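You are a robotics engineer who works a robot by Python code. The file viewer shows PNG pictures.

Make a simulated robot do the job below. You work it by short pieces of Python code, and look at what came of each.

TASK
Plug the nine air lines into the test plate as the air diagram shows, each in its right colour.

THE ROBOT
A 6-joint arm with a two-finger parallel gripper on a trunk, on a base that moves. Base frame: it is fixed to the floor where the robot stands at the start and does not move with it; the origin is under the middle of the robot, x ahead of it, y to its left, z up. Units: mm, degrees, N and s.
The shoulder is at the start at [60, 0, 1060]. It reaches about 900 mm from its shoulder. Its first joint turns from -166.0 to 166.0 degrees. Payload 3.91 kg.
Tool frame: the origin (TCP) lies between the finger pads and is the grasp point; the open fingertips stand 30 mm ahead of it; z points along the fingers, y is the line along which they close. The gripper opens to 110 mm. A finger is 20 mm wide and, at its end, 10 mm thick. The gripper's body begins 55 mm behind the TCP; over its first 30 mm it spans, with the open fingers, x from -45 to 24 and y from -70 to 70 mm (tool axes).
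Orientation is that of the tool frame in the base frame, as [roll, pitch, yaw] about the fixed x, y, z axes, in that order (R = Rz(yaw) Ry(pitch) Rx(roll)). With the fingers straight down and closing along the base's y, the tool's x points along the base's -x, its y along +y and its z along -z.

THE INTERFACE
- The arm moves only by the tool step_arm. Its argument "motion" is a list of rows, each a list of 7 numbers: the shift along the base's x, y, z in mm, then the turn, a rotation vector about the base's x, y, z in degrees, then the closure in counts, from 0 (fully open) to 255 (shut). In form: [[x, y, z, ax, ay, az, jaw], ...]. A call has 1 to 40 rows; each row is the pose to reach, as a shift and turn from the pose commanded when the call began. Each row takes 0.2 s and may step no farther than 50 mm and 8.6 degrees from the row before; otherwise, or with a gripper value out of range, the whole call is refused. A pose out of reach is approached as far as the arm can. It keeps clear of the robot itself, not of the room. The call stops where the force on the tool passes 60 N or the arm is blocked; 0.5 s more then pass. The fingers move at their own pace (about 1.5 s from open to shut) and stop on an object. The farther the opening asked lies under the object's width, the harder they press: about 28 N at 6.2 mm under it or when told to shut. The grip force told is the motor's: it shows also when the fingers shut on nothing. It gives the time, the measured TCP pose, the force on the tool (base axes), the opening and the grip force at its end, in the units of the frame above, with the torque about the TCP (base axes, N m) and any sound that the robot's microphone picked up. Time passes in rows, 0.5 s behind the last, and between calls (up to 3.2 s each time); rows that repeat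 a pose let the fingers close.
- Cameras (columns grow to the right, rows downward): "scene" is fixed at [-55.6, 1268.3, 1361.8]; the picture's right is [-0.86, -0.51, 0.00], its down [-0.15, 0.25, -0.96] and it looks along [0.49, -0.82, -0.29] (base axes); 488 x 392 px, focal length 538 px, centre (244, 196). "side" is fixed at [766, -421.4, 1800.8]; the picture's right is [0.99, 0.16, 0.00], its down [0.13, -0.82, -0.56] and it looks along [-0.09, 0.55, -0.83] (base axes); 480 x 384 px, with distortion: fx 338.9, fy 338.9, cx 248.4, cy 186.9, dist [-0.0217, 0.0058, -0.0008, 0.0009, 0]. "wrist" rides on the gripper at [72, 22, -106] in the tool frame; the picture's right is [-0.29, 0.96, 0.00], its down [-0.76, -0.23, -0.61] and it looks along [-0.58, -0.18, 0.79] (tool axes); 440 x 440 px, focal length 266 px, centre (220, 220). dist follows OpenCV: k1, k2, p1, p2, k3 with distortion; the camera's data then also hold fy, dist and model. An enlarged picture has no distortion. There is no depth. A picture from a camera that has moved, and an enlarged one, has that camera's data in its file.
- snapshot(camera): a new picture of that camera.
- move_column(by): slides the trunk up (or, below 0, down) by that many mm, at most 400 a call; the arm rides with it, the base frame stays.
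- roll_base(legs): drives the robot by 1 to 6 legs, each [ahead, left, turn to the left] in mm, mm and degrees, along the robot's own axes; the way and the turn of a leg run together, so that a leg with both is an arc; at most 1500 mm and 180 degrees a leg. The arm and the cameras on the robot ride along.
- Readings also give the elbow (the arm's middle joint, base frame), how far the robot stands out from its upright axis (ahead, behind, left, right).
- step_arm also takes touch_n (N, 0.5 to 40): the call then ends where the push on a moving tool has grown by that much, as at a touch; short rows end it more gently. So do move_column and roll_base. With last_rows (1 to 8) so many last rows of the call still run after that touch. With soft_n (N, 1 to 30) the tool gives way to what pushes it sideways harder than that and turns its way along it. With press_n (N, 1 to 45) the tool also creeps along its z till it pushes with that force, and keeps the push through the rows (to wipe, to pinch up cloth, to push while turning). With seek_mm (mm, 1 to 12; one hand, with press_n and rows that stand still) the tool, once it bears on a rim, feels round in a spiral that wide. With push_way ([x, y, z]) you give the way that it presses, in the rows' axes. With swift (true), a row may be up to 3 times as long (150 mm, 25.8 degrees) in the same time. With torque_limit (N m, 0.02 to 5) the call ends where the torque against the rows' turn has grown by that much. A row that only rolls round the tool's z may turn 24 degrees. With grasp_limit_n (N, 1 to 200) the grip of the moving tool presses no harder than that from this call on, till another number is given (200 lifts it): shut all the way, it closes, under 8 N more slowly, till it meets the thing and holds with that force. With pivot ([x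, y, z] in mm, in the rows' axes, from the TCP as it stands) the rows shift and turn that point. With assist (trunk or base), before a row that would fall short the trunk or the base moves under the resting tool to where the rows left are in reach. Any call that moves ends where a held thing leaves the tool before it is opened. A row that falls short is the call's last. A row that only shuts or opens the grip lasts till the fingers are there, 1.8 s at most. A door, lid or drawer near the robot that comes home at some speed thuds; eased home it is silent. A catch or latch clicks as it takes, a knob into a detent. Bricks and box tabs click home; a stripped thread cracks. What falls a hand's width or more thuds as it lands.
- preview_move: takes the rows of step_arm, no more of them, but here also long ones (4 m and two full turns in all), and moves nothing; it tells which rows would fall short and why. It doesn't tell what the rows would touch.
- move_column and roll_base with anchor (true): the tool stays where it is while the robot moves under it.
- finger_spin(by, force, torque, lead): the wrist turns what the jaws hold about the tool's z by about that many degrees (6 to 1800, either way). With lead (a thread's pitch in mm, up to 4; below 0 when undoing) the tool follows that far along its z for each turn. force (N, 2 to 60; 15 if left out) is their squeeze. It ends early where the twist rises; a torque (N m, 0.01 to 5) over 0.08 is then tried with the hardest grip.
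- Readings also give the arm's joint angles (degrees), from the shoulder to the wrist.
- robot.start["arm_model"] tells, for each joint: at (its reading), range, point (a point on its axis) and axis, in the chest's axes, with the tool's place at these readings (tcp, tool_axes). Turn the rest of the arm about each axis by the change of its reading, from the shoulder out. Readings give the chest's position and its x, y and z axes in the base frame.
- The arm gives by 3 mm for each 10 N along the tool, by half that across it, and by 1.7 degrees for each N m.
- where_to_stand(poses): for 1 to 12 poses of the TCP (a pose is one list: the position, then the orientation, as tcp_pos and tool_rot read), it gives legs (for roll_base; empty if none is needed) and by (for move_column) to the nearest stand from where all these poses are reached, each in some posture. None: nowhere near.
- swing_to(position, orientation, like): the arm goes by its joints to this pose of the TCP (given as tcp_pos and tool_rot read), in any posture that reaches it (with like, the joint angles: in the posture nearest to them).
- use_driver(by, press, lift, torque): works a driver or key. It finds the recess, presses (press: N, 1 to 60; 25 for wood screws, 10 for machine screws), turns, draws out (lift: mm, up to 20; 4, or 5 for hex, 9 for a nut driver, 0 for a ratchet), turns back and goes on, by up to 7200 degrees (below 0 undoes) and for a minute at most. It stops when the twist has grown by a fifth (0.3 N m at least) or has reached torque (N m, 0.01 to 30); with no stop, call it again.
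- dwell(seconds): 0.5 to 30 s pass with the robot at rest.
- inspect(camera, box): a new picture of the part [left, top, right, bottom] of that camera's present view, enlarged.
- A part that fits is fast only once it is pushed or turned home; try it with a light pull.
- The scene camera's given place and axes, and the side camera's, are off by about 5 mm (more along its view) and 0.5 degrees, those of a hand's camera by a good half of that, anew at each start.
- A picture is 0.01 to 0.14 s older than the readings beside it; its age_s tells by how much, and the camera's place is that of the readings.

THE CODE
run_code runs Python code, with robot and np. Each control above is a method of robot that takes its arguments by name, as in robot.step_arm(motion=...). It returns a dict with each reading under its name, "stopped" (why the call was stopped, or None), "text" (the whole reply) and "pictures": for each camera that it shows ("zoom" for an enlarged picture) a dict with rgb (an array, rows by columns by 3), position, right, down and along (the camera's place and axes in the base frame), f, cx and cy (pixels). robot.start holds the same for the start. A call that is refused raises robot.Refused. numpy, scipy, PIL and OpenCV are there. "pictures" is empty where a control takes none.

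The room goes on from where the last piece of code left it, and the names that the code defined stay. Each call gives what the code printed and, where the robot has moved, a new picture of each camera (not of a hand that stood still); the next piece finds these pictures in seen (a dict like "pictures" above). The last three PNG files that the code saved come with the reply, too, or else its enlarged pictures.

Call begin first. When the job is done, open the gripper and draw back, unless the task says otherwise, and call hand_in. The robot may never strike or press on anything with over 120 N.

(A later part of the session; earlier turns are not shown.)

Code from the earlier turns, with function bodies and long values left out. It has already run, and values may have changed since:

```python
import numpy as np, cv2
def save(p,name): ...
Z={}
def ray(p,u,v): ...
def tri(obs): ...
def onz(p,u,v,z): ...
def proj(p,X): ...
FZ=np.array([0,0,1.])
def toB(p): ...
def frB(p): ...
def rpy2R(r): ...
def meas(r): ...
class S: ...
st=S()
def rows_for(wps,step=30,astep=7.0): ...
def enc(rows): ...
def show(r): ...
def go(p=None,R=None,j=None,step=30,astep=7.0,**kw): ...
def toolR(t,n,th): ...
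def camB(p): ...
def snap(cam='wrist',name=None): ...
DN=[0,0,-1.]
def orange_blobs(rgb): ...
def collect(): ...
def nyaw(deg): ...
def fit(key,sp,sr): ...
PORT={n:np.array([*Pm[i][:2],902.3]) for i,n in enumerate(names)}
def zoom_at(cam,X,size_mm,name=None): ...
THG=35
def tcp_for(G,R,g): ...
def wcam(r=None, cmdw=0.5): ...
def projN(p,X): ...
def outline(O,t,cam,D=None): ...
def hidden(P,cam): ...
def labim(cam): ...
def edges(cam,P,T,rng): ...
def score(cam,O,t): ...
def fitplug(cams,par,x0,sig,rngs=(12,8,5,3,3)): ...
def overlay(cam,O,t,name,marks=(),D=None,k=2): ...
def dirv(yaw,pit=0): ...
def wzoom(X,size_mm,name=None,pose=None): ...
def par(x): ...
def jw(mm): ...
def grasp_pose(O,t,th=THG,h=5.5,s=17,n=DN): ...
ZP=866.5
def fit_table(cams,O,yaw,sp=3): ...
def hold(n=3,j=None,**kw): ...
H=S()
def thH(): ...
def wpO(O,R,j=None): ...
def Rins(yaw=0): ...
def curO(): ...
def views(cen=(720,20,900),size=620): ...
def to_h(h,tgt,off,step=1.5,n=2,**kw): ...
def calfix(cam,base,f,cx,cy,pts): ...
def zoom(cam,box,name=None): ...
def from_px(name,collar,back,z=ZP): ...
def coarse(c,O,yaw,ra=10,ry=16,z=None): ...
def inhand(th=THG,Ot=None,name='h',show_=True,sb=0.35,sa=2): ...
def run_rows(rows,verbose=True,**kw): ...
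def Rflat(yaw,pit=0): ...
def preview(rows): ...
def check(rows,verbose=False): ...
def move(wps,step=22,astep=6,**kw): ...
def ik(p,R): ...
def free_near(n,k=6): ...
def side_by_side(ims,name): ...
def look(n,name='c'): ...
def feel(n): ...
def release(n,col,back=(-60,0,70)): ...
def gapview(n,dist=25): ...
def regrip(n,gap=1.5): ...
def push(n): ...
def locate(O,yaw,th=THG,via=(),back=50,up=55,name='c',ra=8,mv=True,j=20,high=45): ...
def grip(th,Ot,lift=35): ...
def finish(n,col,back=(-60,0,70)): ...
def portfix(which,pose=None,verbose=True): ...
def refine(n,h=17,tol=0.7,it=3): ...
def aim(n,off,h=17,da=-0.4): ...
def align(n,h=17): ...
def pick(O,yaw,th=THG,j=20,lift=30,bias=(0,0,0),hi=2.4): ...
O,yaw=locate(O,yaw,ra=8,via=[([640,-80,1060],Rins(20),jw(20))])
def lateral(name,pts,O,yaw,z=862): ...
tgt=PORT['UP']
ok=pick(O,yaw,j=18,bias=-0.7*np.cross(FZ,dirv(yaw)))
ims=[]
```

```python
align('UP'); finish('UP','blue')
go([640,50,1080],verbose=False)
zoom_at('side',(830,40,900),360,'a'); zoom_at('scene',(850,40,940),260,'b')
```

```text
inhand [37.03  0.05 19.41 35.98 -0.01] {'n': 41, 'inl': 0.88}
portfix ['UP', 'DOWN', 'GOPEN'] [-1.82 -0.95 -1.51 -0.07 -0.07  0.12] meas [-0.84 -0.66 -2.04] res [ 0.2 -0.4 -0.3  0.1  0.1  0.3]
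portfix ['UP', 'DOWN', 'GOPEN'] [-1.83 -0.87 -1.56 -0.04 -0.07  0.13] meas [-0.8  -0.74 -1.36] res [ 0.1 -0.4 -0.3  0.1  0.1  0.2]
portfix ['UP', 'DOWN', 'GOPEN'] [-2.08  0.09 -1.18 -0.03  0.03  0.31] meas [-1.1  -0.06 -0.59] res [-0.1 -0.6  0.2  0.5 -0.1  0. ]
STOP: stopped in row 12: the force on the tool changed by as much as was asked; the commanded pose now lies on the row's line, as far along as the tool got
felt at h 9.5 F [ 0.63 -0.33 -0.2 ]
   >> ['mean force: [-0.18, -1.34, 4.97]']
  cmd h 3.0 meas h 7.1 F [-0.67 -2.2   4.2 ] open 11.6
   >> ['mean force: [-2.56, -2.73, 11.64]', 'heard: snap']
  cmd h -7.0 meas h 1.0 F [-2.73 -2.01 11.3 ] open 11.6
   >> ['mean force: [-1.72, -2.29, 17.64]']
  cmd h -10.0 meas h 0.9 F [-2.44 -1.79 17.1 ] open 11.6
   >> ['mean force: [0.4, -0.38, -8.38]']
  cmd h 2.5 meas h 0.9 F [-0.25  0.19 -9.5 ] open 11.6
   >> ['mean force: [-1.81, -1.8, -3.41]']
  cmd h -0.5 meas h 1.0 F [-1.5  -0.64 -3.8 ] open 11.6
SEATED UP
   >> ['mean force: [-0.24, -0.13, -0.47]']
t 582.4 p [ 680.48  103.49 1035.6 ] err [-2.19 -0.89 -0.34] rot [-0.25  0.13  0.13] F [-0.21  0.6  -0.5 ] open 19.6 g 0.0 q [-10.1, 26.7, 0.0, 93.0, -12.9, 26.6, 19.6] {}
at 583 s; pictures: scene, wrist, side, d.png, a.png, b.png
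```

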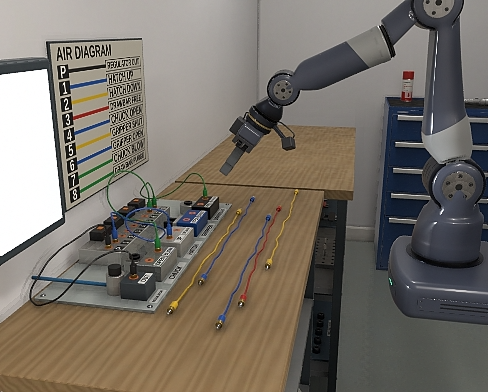

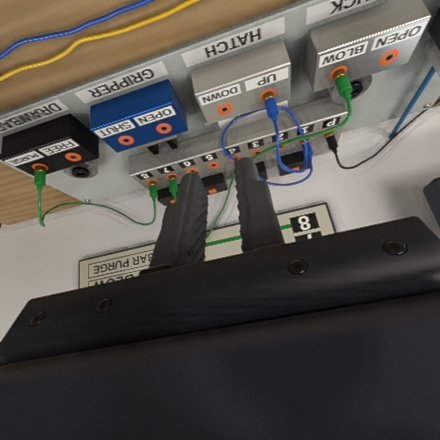

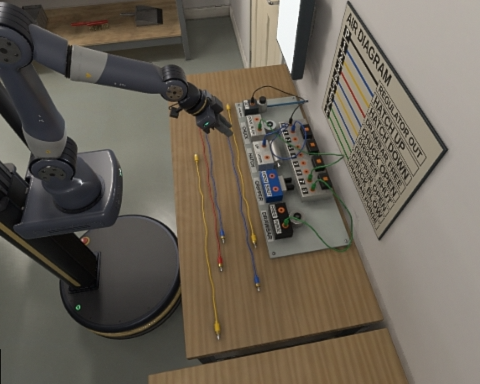

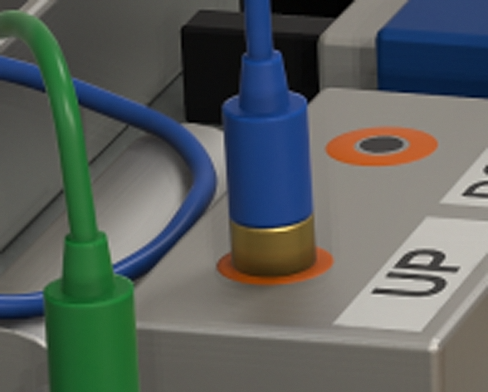

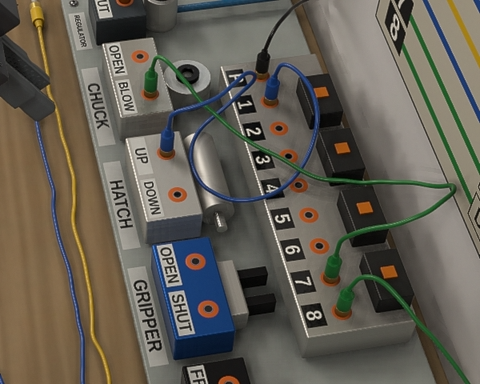

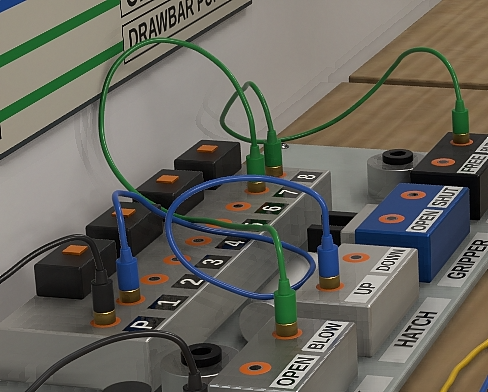

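```python
from scipy.interpolate import splprep, splev
def dens(pts,n):
    tck,u=splprep(np.array(pts,float).T,s=0,k=2); return np.array(splev(np.linspace(0,1,n),tck)).T
def trace(ca,pa,cb,pb,n=90):
    A=dens(pa,n);B=dens(pb,n); ra=[ray(ca,*x) for x in A]; rb=[ray(cb,*x) for x in B]
    C=np.zeros((n,n))
    for i,(o,d) in enumerate(ra):
        for j,(o2,d2) in enumerate(rb):
            m=np.cross(d,d2); C[i,j]=abs((o2-o)@m)/np.linalg.norm(m)
    D=np.full((n+1,n+1),1e9); D[0,0]=0
    for i in range(n):
        for j in range(n): D[i+1,j+1]=C[i,j]+min(D[i,j],D[i,j+1]+.5,D[i+1,j]+.5)
    i=j=n; path=[]
    while i>0 and j>0:
        path.append((i-1,j-1)); k=np.argmin([D[i-1,j-1],D[i-1,j]+.5,D[i,j-1]+.5]); i,j=[(i-1,j-1),(i-1,j),(i,j-1)][k]
    return np.array([tri([(ca,*A[i]),(cb,*B[j])])[0] for i,j in path[::-1]])
G=trace(Z['a'],[(150,70),(160,57),(185,85),(215,115),(250,145),(290,168),(330,180),(370,184),(420,184),(455,187),(420,215),(380,226),(345,235),(333,255)],Z['b'],[(284,280),(275,240),(255,227),(210,222),(170,212),(135,190),(108,150),(102,100),(115,60),(155,41),(200,52),(235,85),(250,125),(256,150)])
Bl=trace(Z['a'],[(273,80),(285,64),(310,85),(318,125),(305,170),(275,195),(245,200),(205,188),(192,155),(205,120),(235,90),(254,76),(235,88),(200,104),(175,112),(168,135)],Z['b'],[(126,250),(117,200),(128,194),(165,215),(220,230),(280,243),(310,258),(300,280),(265,296),(215,285),(178,255),(168,215),(190,188),(245,178),(300,188),(325,220),(328,250)])
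print(G[::6].round()); print(Bl[::5].round())
```

```text
[[ 774.  183.  937.]
 [ 780.  177.  958.]
 [ 797.  147.  951.]
 [ 814.  119.  944.]
 [ 833.   94.  937.]
 [ 854.   72.  928.]
 [ 879.   53.  921.]
 [ 904.   37.  918.]
 [ 933.   23.  922.]
 [ 958.    8.  934.]
 [ 979.  -11.  951.]
 [ 988.  -29.  972.]
 [ 989.  -49.  993.]
 [ 977.  -66. 1007.]
 [ 954.  -80. 1008.]
 [ 928.  -81.  998.]
 [ 905.  -71.  982.]
 [ 893.  -62.  961.]
 [ 887.  -62.  935.]]
[[888. 151. 936.]
 [901. 146. 956.]
 [913. 116. 953.]
 [913.  86. 949.]
 [906.  66. 932.]
 [894.  49. 917.]
 [873.  36. 909.]
 [847.  34. 904.]
 [822.  41. 902.]
 [803.  62. 898.]
 [796.  90. 905.]
 [807. 120. 901.]
 [824. 141. 909.]
 [841. 149. 921.]
 [859. 149. 939.]
 [864. 138. 958.]
 [853. 122. 971.]
 [833. 109. 973.]
 [811. 101. 971.]
 [787. 104. 964.]
 [775. 106. 944.]]
at 583 s; pictures: none, as the robot has not moved
```

```python
Rn=toolR(DN,nyaw(0),18)
def tipw(X,R,j=None): return (np.array(X,float)-R@np.array([0,0,30.]),R,j)
move([tipw([800,60,1060],Rn,jw(1)),tipw([888,69,1000],Rn,jw(1))],step=20)
r=move([tipw([888,69,945],Rn)],step=8,touch_n=3)
X=np.array([889,50,915.]); a=wzoom(X,130,None,(st.p.copy(),st.R.copy())); b=zoom_at('scene',X+[0,0,15],130)
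side_by_side([overlay(a,None,None,None,marks=[[879,53,921],[904,37,918],[894,49,917],[873,36,909]],k=1),b['rgb']],'a')
```

```text
t 586.7 p [ 877.19   68.52 1027.5 ] err [-1.54 -0.48 -1.03] rot [-0.   0.3  0.2] F [0.38 0.18 0.2 ] open 0.0 g 21.7 q [-3.3, 66.6, 0.0, 19.5, -1.0, 76.1, 3.1] {}
t 589.4 p [878.54  68.15 972.  ] err [-0.19 -0.85 -1.53] rot [-0.1   0.3   0.17] F [-0.1  -0.28  0.5 ] open 0.0 g 22.2 q [-3.4, 68.5, 0.0, 25.3, -1.1, 68.3, 3.3] {}
at 589 s; pictures: scene, wrist, side, a.png
```

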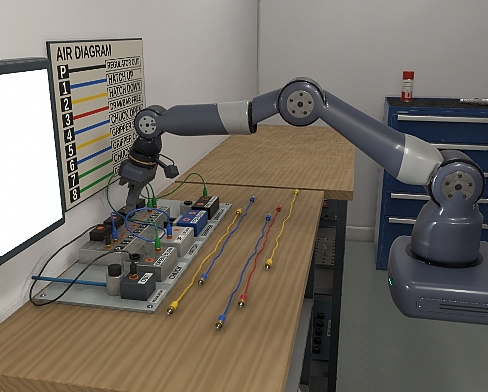

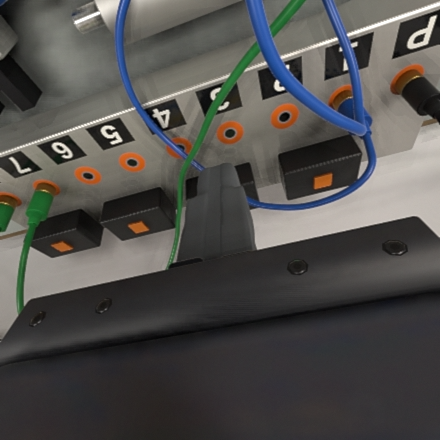

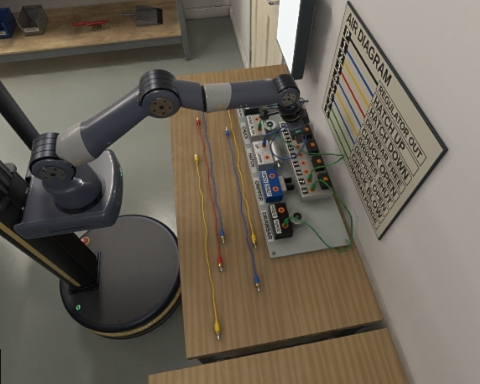

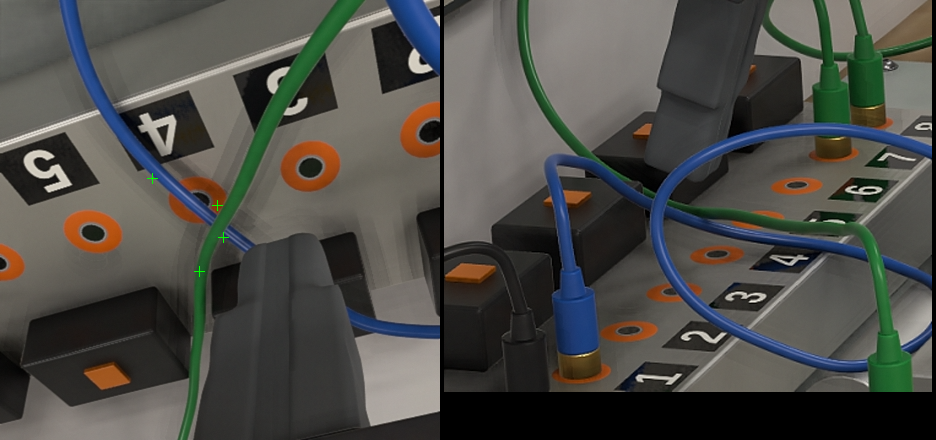

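```python
r=move([tipw([888,71,910],Rn)],step=4,touch_n=2)
r=move([tipw([888,31,910],Rn)],step=3,touch_n=2.5)
a=wzoom([889,35,910],130,None,(st.p.copy(),st.R.copy()))
hold(5,verbose=False)
r=move([tipw([888,60,910],Rn)],step=3,touch_n=2.5)
r=move([tipw([886,72,915],Rn),tipw([880,72,965],Rn)],step=6,touch_n=2.5)
X=np.array([889,40,915.]); b=wzoom(X,130,None,(st.p.copy(),st.R.copy())); c=zoom_at('scene',X+[0,0,15],130)
side_by_side([a['rgb'],b['rgb'],c['rgb']],'a')
```

```text
t 591.6 p [876.76  70.9  938.7 ] err [-1.97 -0.1   0.17] rot [-0.1   0.3   0.17] F [0.42 0.28 0.6 ] open 0.0 g 22.5 q [-3.5, 70.0, 0.0, 28.5, -1.2, 63.7, 3.6] {}
t 594.9 p [877.55  29.99 937.5 ] err [-1.18 -1.01 -1.03] rot [-0.1   0.3   0.17] F [0.05 1.04 1.  ] open 0.0 g 21.9 q [0.0, 69.7, 0.0, 29.0, 0.1, 63.4, -0.3] {}
   >> ['mean force: [-0.83, 0.45, 0.3]']
t 598.5 p [878.27  59.01 938.  ] err [-0.45 -0.99 -0.53] rot [-0.1   0.3   0.17] F [-0.16  0.16 -0.1 ] open 0.0 g 22.0 q [-2.6, 70.0, 0.0, 28.4, -0.8, 63.7, 2.5] {}
t 601.5 p [869.08  71.39 993.5 ] err [-1.65 -0.61 -0.03] rot [-0.1   0.3   0.17] F [-0.7  -0.49  0.1 ] open 0.0 g 21.8 q [-3.6, 65.2, 0.0, 28.1, -1.2, 68.8, 3.6] {}
at 601 s; pictures: scene, wrist, side, a.png
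```

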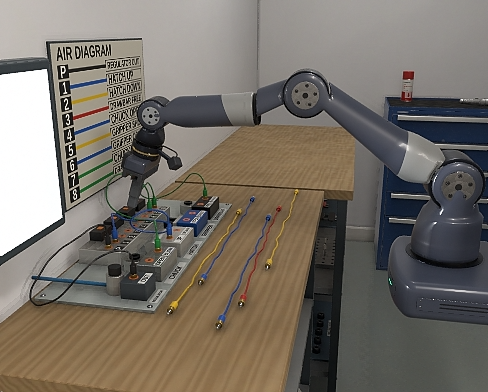

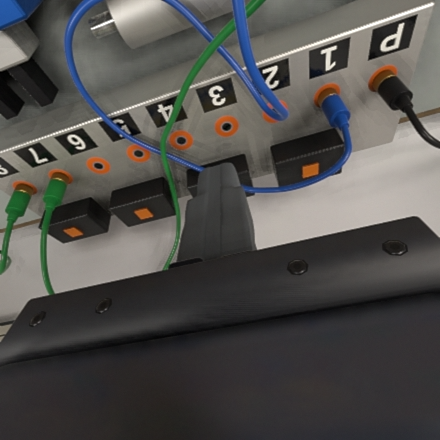

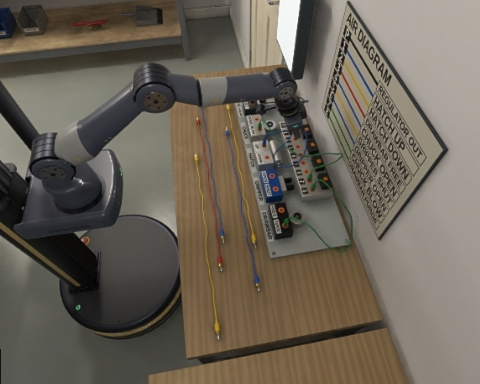

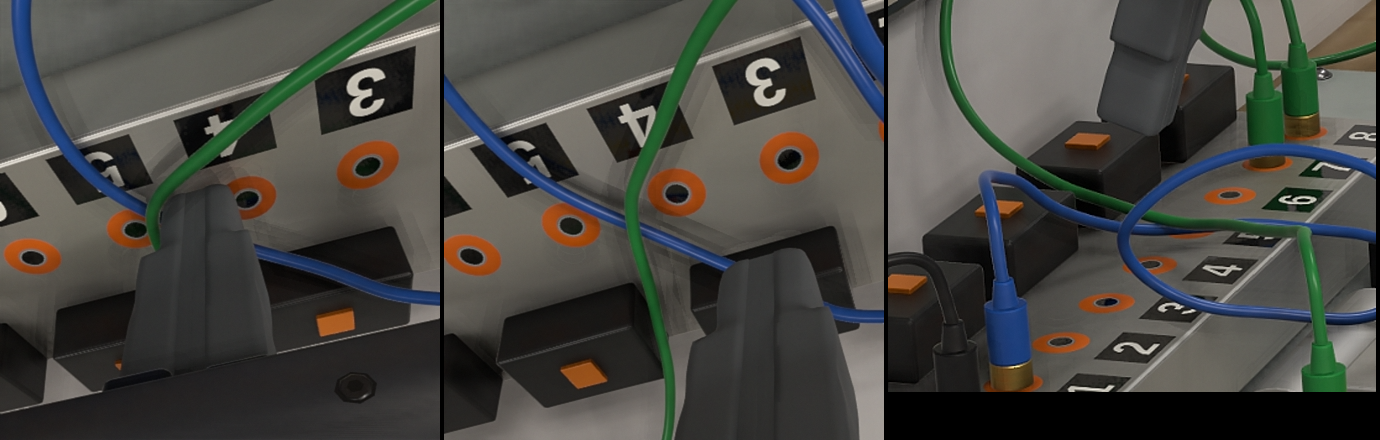

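```python
def epi(ca,pa,cb,pb):
    B=dens(pb,300); out=[]
    for uv in dens(pa,14):
        best=min((tri([(ca,*uv),(cb,*x)]) for x in B[::2]),key=lambda r:r[1][0]); 
        if best[1][0]<0.6: out.append(best[0])
    return np.array(out)
G=epi(b,[(280,0),(235,90),(200,160),(188,205),(197,265),(218,340),(226,420)],c,[(417,232),(340,227),(285,218),(230,203),(160,180),(100,140),(62,70)])
Bl=epi(b,[(0,95),(40,140),(100,185),(180,220),(240,245),(285,265)],c,[(488,238),(400,226),(330,227),(270,230),(220,220),(170,202),(130,182)])
print(G.round()); print(Bl.round())
for n in '345':
    print(n,[np.linalg.norm(dens(Q,100)[:,:2]-PORT[n][:2],axis=1).min().round(1) for Q in (G,Bl)])
move([tipw([860,72,1030],Rn),tipw([700,60,1060],Rn,jw(20))],step=15,touch_n=4)
views((700,0,900),700)
```

```text
[[830.  79. 932.]
 [835.  74. 930.]
 [841.  68. 928.]
 [848.  62. 926.]
 [855.  54. 923.]
 [863.  47. 920.]
 [873.  39. 918.]
 [884.  32. 916.]
 [896.  28. 917.]
 [909.  25. 918.]
 [922.  23. 920.]
 [936.  19. 923.]
 [950.  15. 927.]
 [962.  10. 934.]]
[[841.   0. 904.]
 [846.   1. 905.]
 [852.   2. 905.]
 [858.   4. 906.]
 [864.   6. 906.]
 [870.  10. 907.]
 [875.  14. 908.]
 [881.  19. 909.]
 [885.  24. 910.]
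 [890.  30. 911.]
 [894.  36. 914.]
 [898.  42. 917.]
 [901.  48. 920.]
 [904.  54. 924.]]
3 [np.float64(41.1), np.float64(29.3)]
4 [np.float64(12.1), np.float64(8.8)]
5 [np.float64(22.3), np.float64(13.9)]
t 611.1 p [ 691.3    59.45 1090.3 ] err [ 0.57 -0.55  1.77] rot [-0.1   0.2   0.17] F [-1.27 -0.29  0.4 ] open 20.1 g 0.1 q [-3.5, 29.5, 0.0, 73.8, -1.2, 58.8, 3.7] {}
at 611 s; pictures: scene, wrist, side, a.png, b.png
```

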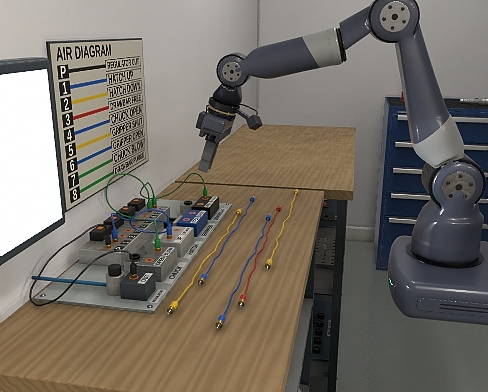

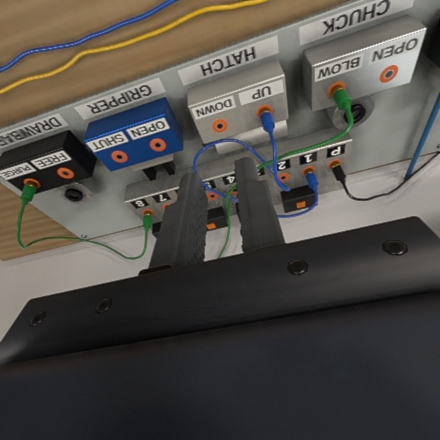

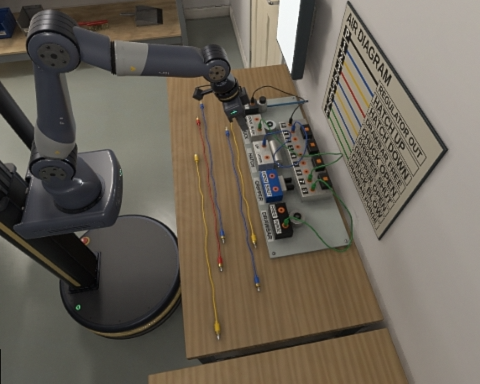

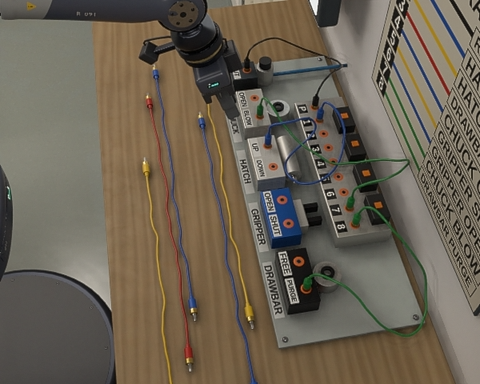

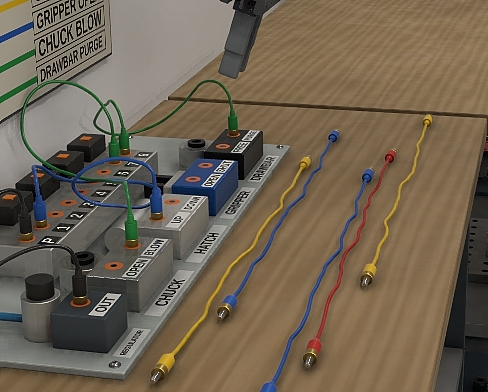

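```python
O,yaw=from_px('a',(194,315),(193,299)); print(O,yaw)
O,yaw=locate(O,-90,ra=8,via=[([620,-40,1060],Rins(20),jw(20))])
zoom_at('side',[600,-220,866],160,'a')
```

```text
[ 586.64 -206.68  866.5 ] -94.4371206844203
t 616.2 p [ 586.1  -121.09  940.3 ] err [-0.55 -0.24 -1.1 ] rot [-0.    0.23  0.37] F [0.58 0.43 0.2 ] open 20.1 g 0.1 q [-2.2, 45.5, 0.0, 94.7, -64.6, 65.0, -45.2] {}
plug [ 588.97 -204.02  866.25] -90.0 {'n': 64, 'inl': 0.83}
at 616 s; pictures: scene, wrist, side, c.png, a.png
```

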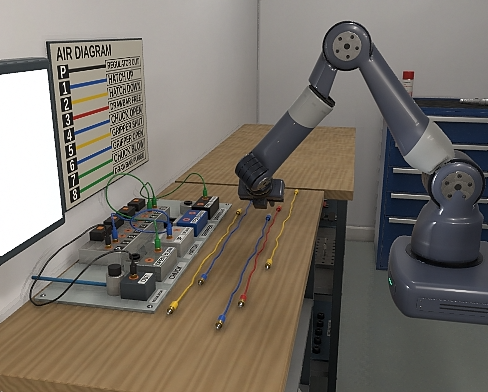

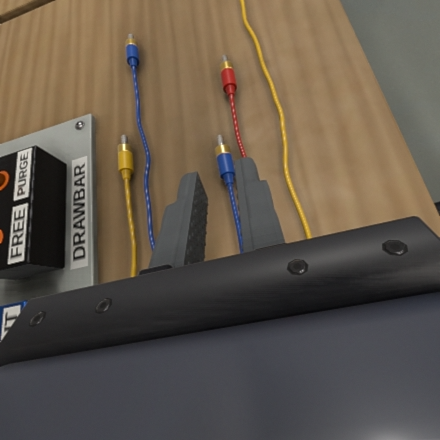

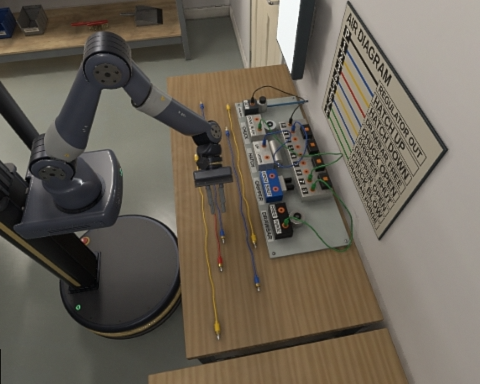

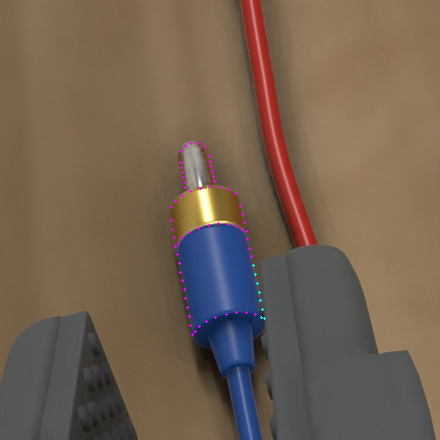

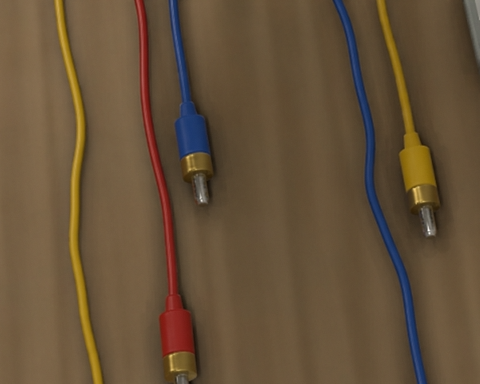

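```python
O,yaw=locate([661,239],90,ra=8,via=[([590,-100,1040],st.R,jw(20)),([620,50,1070],Rins(0),jw(20))])
zoom_at('side',[665,230,866],160,'a')
```

```text
t 625.4 p [660.01 152.64 940.3 ] err [-0.99 -0.52 -1.1 ] rot [ 0.1  -0.34  0.11] F [ 0.09 -0.03  0.6 ] open 20.1 g 0.0 q [5.2, 53.1, 0.0, 78.0, 59.6, 71.3, 51.9] {}
plug [662.41 238.24 866.28] 89.8 {'n': 62, 'inl': 0.92}
at 625 s; pictures: scene, wrist, side, c.png, a.png
```

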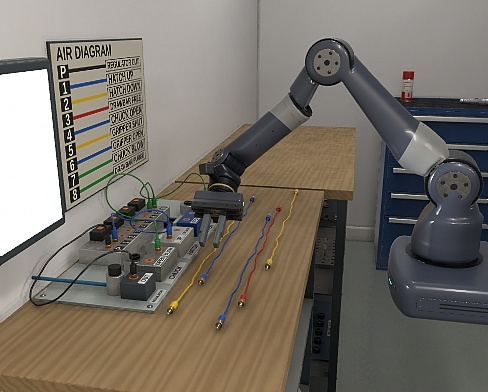

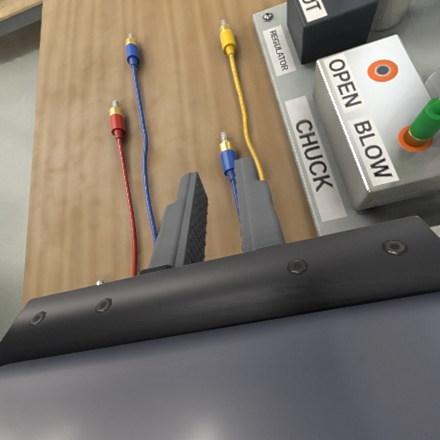

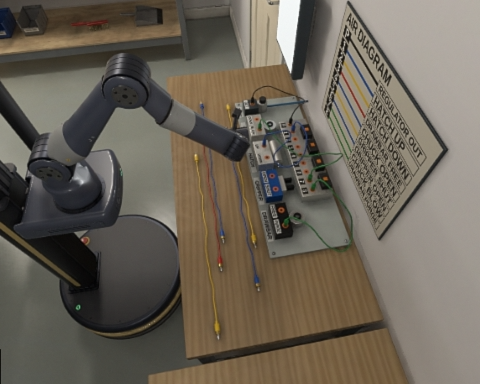

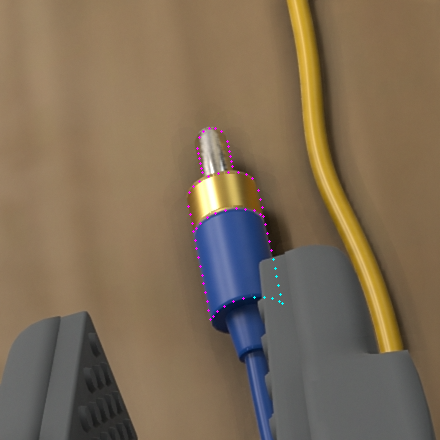

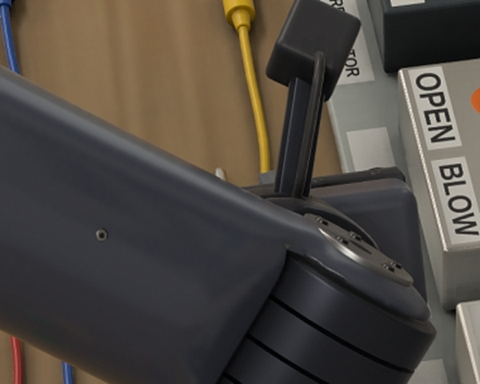

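```python
def pick(O,yaw,th=THG,j=20,lift=30,bias=(0,0,0),hi=2.4,s=16.5):
    p,R,Ot,tt=grasp_pose([O[0],O[1],ZP],dirv(yaw),th)
    r=move([(p+[0,0,40],R,jw(j)),(p+[0,0,16],R,jw(j))],step=15,verbose=False,touch_n=6)
    if r['stopped']: show(r); return False
    c=wzoom(np.array(O)-dirv(yaw)*8,62,None,(st.p.copy(),st.R.copy())); O2,y2,inf=fit_table([c],O,yaw,2); print('refit',O2,round(y2,1),inf)
    if np.linalg.norm(O2-O)>3.5 or inf['inl']<0.6: overlay(c,O2,dirv(y2),'c'); print('doubtful'); return False
    yaw=(yaw+y2)/2; O2=(O2+np.array(O))/2
    p,R,Ot,tt=grasp_pose([O2[0],O2[1],ZP],dirv(yaw),th,s=s); p=p+bias; H.Ot=Ot
    r=go(p+[0,0,12],R,verbose=False)
    r=go(p+[0,0,4],R,step=4,touch_n=3,verbose=False)
    if r['stopped']: show(r); print('early touch',st.p-p); return False
    r=go(p+[0,0,-4],R,step=0.5,touch_n=1.5,verbose=False); dz=(meas(r)[0]-p)[2]; print('touch at',(st.p-p)[2].round(1),dz.round(1))
    if not r['stopped']: go(p,verbose=False)
    if dz>hi: print('high touch'); wzoom(np.array(O)-dirv(yaw)*15,90,'c'); return False
    r=go(st.p+[0,0,-1.0],verbose=False)
    return grip(th,Ot+0.4*np.array([np.cos(np.radians(th)),0,-np.sin(np.radians(th))]),lift)
lateral('c',[(345,220),(368,275),(385,330)],O,yaw)
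tgt=PORT['4']
if pick(O,yaw,j=19,s=17.5):
    r=move([wpO([660,200,950],st.R),wpO([700,130,1040],Rins(-45)),wpO([830,60,1060],Rins(0)),wpO(tgt+[-2,3,110],Rins(0)),wpO(tgt+[-2,3,40],Rins(0))],step=12,astep=4)
    zoom_at('side',(740,-100,900),600,'a')
    X=tgt+[0,0,15]; side_by_side([wzoom(X,110,None,(st.p.copy(),st.R.copy()))['rgb'],zoom_at('scene',X,120)['rgb']],'b')
```

```text
s -52.2 lat 248.8 | s 58.2 lat 277.4 | s 150.0 lat 296.1 | 
refit [662.69 237.5  866.28] 89.6 {'n': 52, 'inl': 0.9}
STOP: stopped in row 12: the force on the tool changed by as much as was asked; the commanded pose now lies on the row's line, as far along as the tool got
touch at 0.5 0.5
   >> ['mean force: [-0.84, -0.42, 2.22]']
open 11.8 F [ 0.27 -0.73  2.7 ]
inhand [37.27  0.07 19.45 34.76  0.54] {'n': 39, 'inl': 0.9}
t 647.6 p [866.62  44.36 977.5 ] err [-0.82 -1.78 -2.15] rot [-0.08 -0.14 -0.16] F [-1.2   0.21  0.3 ] open 11.8 g 27.9 q [-1.4, 56.3, 0.0, 53.1, -1.5, 35.7, 2.3] {}
at 648 s; pictures: scene, wrist, side, h.png, a.png, b.png
```

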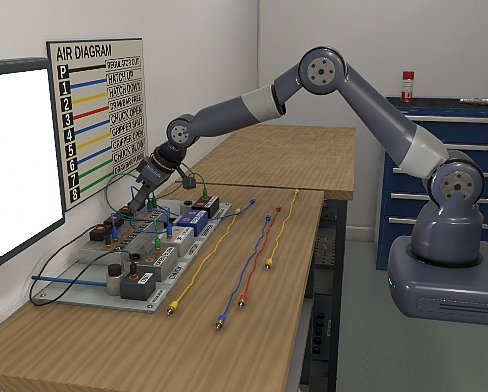

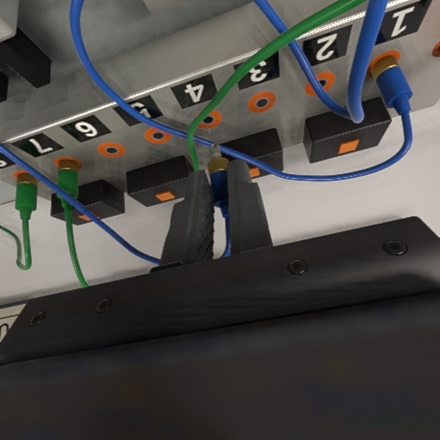

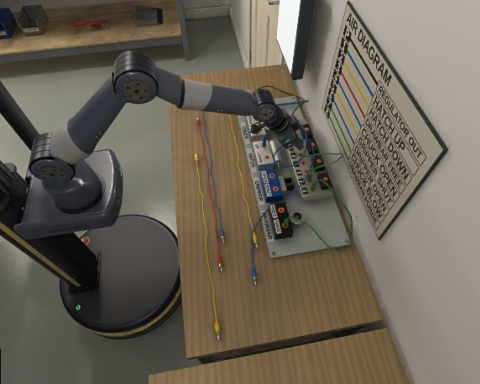

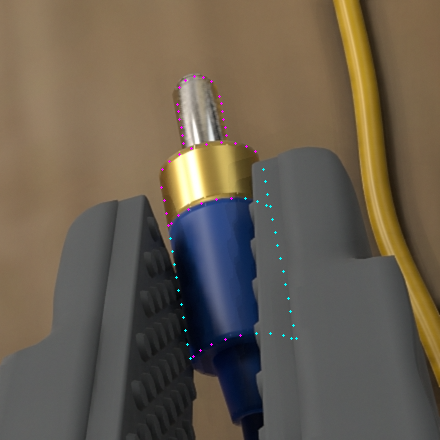

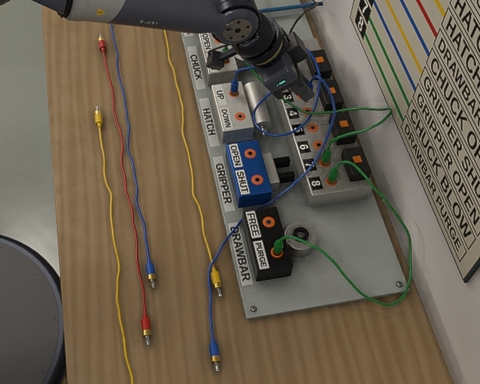

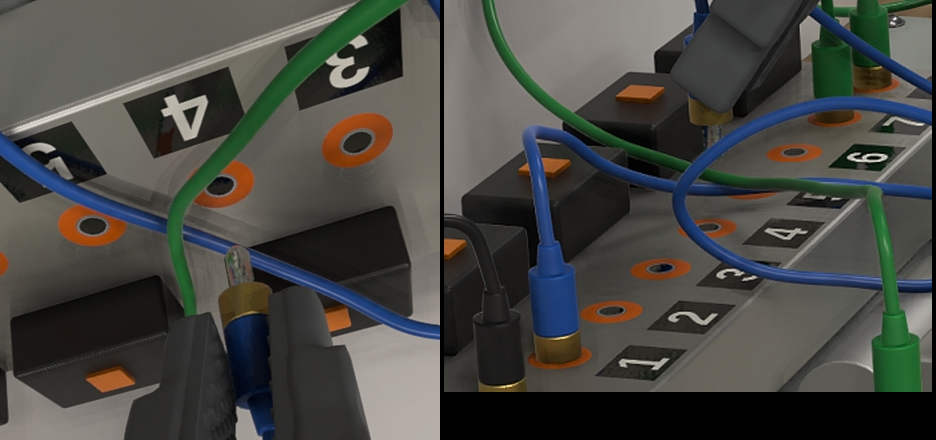

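```python
move([wpO(tgt+[0,2,25],Rins(0))],step=5,verbose=False)
align('4'); h=feel('4'); r=to_h(3,tgt,H.off); look('4','d')
```

```text
inhand [37.68  0.05 19.31 36.59  0.33] {'n': 37, 'inl': 0.89}
portfix ['3', '6'] [-1.22 -0.91 -1.67 -0.12 -0.03 -0.13] meas [-0.46 -1.29  0.35] res [-0.1 -0.3  0.1  0.2]
portfix ['6'] [-0.7  -0.65 -2.25 -0.07 -0.13 -0.17] meas [ 0.12 -0.49 -1.23] res [-0.1 -0.1]
portfix ['6'] [-1.12 -0.47 -2.87 -0.08 -0.13 -0.16] meas [-0.7  -0.4  -2.32] res [-0.  -0.1]
STOP: stopped in row 12: the force on the tool changed by as much as was asked; the commanded pose now lies on the row's line, as far along as the tool got
felt at h 9.2 F [ 0.81 -0.71 -0.7 ]
   >> ['mean force: [1.22, 1.45, 3.09]']
  cmd h 3.0 meas h 6.9 F [1.68 0.25 4.1 ] open 11.8
at 655 s; pictures: scene, wrist, side, c.png, d.png
```

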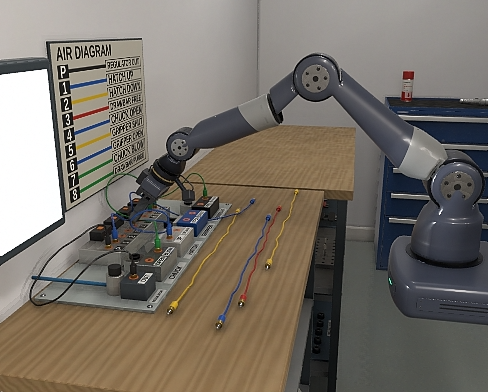

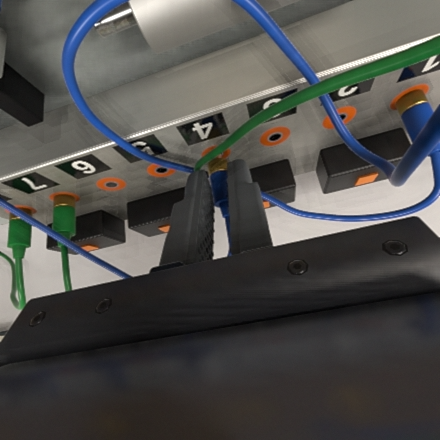

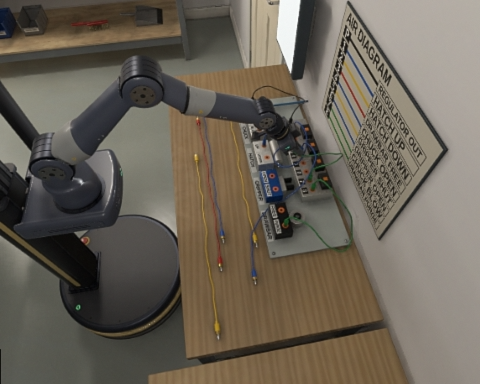

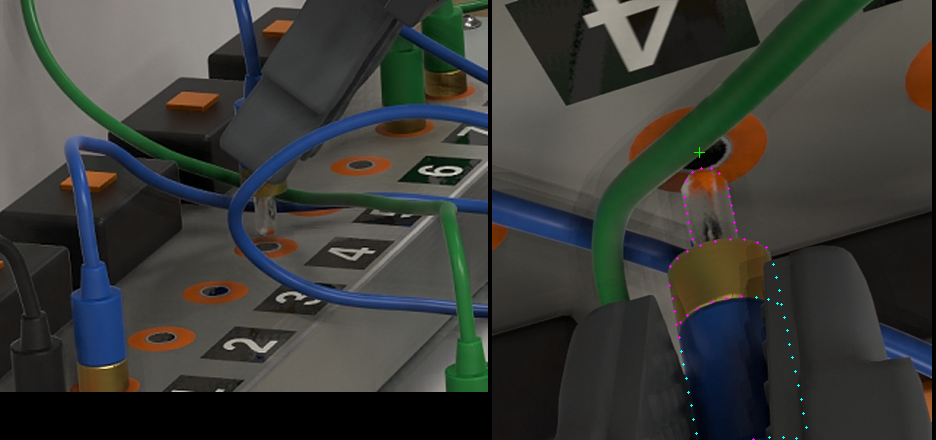

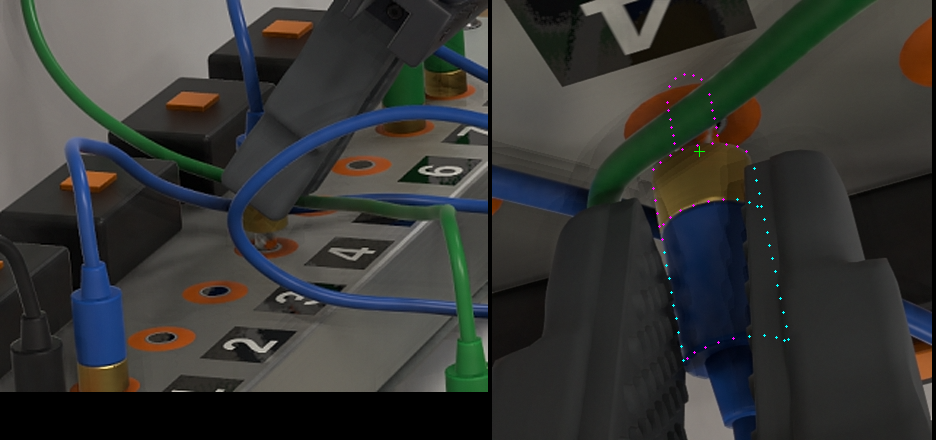

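```python
if push('4'):
    release('4','blue'); 
    X=PORT['4']+[0,0,12]; side_by_side([zoom_at('scene',X,70)['rgb'],wzoom(X,100,None,(st.p.copy(),st.R.copy()))['rgb']],'d')
    go([660,30,1080],verbose=False,touch_n=5)
zoom_at('side',(700,-100,900),700,'a'); zoom_at('scene',(850,40,940),260,'b')
```

```text
>> ['mean force: [2.13, 0.76, 3.69]']
  cmd h 3.0 meas h 6.9 F [ 2.46 -0.24  3.  ] open 11.8
   >> ['mean force: [1.4, -0.41, 9.7]', 'heard: snap']
  cmd h -7.0 meas h 2.0 F [ 0.66 -0.23 10.7 ] open 11.8
   >> ['mean force: [0.29, -0.49, 12.75]']
  cmd h -10.0 meas h 1.0 F [ 1.36 -0.06 13.1 ] open 11.8
   >> ['mean force: [-0.25, -0.21, 17.27]']
  cmd h -12.5 meas h 1.1 F [-1.34 -0.48 17.  ] open 11.8
   >> ['mean force: [4.79, 1.57, -6.5]']
  cmd h 2.5 meas h 0.4 F [ 4.58 -0.56 -6.1 ] open 11.8
   >> ['mean force: [-0.33, 1.59, -3.79]']
  cmd h -0.5 meas h 0.4 F [-0.03  2.02 -2.7 ] open 11.8
SEATED 4
   >> ['mean force: [-0.2, 0.6, -0.59]']
t 671.3 p [ 796.97   44.2  1036.4 ] err [ 0.78  0.42 -0.96] rot [-0.    0.06  0.1 ] F [ 0.19 -0.07  0.  ] open 19.5 g 0.0 q [-1.3, 41.7, 0.0, 68.8, -1.2, 34.9, 2.0] {}
at 678 s; pictures: scene, wrist, side, d.png, a.png, b.png
```

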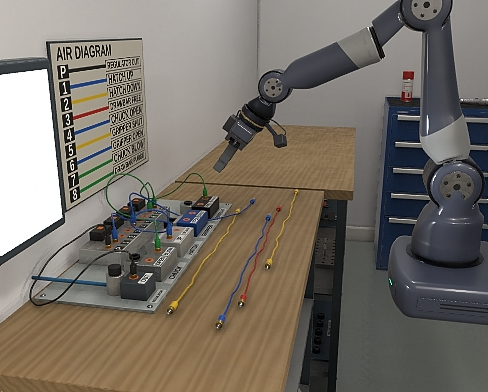

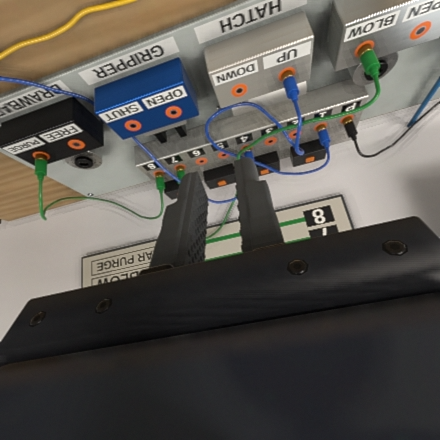

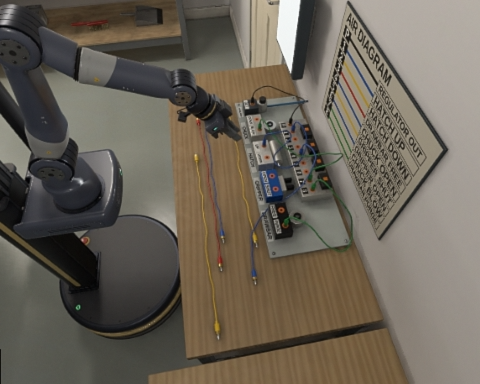

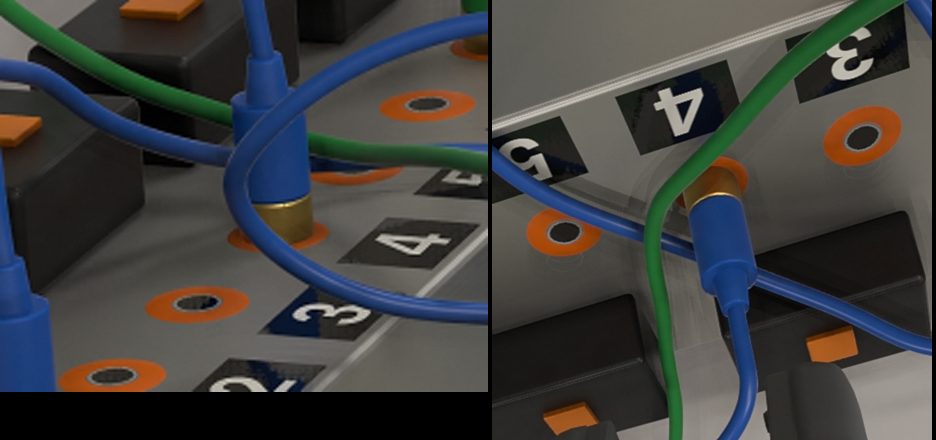

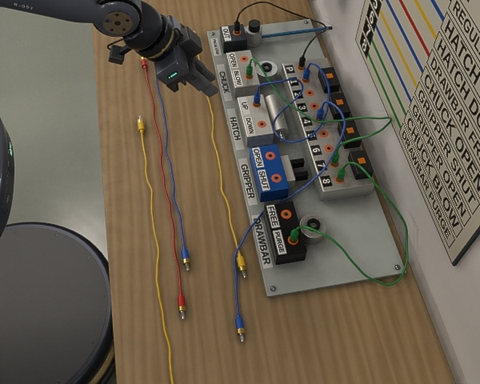

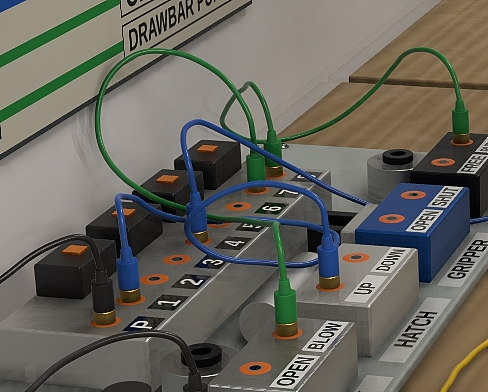

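```python
O,yaw=from_px('a',(241,334),(238,313)); print(O,yaw)
O,yaw=locate(O,yaw,ra=8,via=[([640,-150,1070],Rins(20),jw(20))])
```

```text
[ 657.87 -344.19  866.5 ] -92.69291587184833
t 683.0 p [ 661.12 -260.32  941.9 ] err [-0.77 -1.88  0.5 ] rot [ 0.11  0.22 -0.13] F [-0.26 -0.12  0.2 ] open 19.5 g 0.1 q [13.4, 55.6, 0.0, 72.5, -66.0, 61.7, -61.5] {}
plug [ 659.25 -341.83  866.39] -93.0 {'n': 63, 'inl': 0.86}
at 683 s; pictures: scene, wrist, side, c.png
```

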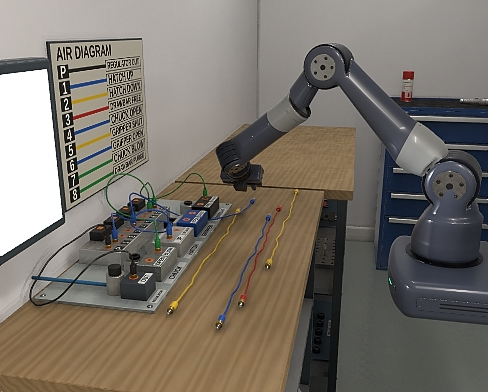

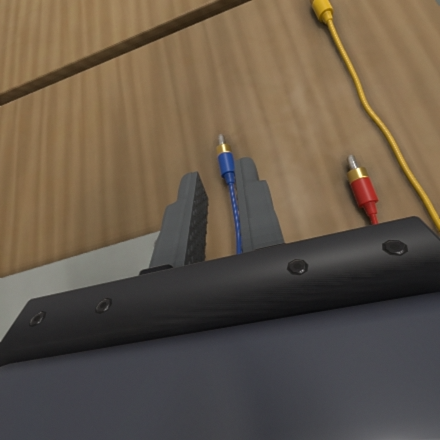

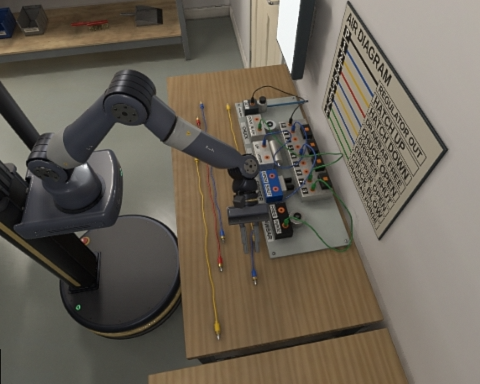

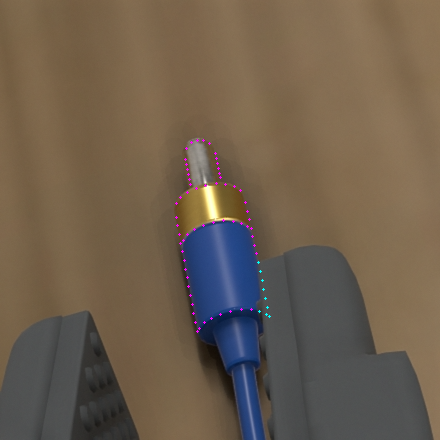

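```python
tgt=PORT['COPEN']
if pick(O,yaw):
    ims=[]
    for w in [[wpO([660,-300,960],st.R),wpO([680,-190,1130],Rins(35)),wpO([770,20,1280],Rins(5))],[wpO([835,250,1230],Rins(12))],[wpO([835,370,1080],Rins(22))]]:
        r=move(w,step=12,astep=4); ims.append(zoom_at('scene',(830,130,1020),420)['rgb'])
        if r['stopped']: break
    side_by_side(ims,'a'); zoom_at('side',(850,140,920),420,'b')
```

```text
refit [ 660.85 -343.2   866.83] -93.2 {'n': 61, 'inl': 0.82}
STOP: stopped in row 13: the force on the tool changed by as much as was asked; the commanded pose now lies on the row's line, as far along as the tool got
touch at -0.2 -0.2
   >> ['mean force: [0.01, -0.1, 2.34]']
open 11.3 F [-0.09  0.03  3.  ]
inhand [36.45  0.26 19.49 34.47  0.86] {'n': 40, 'inl': 0.8}
t 707.0 p [ 751.04   16.97 1315.9 ] err [ 0.1  -1.1  -0.73] rot [-0.26  0.14  0.33] F [-0.85  0.3   0.5 ] open 11.3 g 28.5 q [2.9, 30.2, 0.0, 38.0, 4.7, 77.7, -8.1] {}
t 712.1 p [ 814.98  244.26 1265.3 ] err [-1.34 -1.5  -1.33] rot [-0.2   0.13  0.09] F [ 0.43  0.91 -0.3 ] open 11.3 g 27.8 q [-19.2, 50.9, 0.0, 12.5, -4.2, 82.4, 6.3] {}
t 715.9 p [ 817.52  361.97 1117.1 ] err [ 0.18 -0.62  0.47] rot [-0.29 -0.16 -0.03] F [ 0.75 -0.58  0.6 ] open 11.3 g 28.0 q [-27.6, 56.1, 0.0, 29.0, -3.8, 60.5, 6.3] {}
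at 716 s; pictures: scene, wrist, side, h.png, a.png, b.png
```

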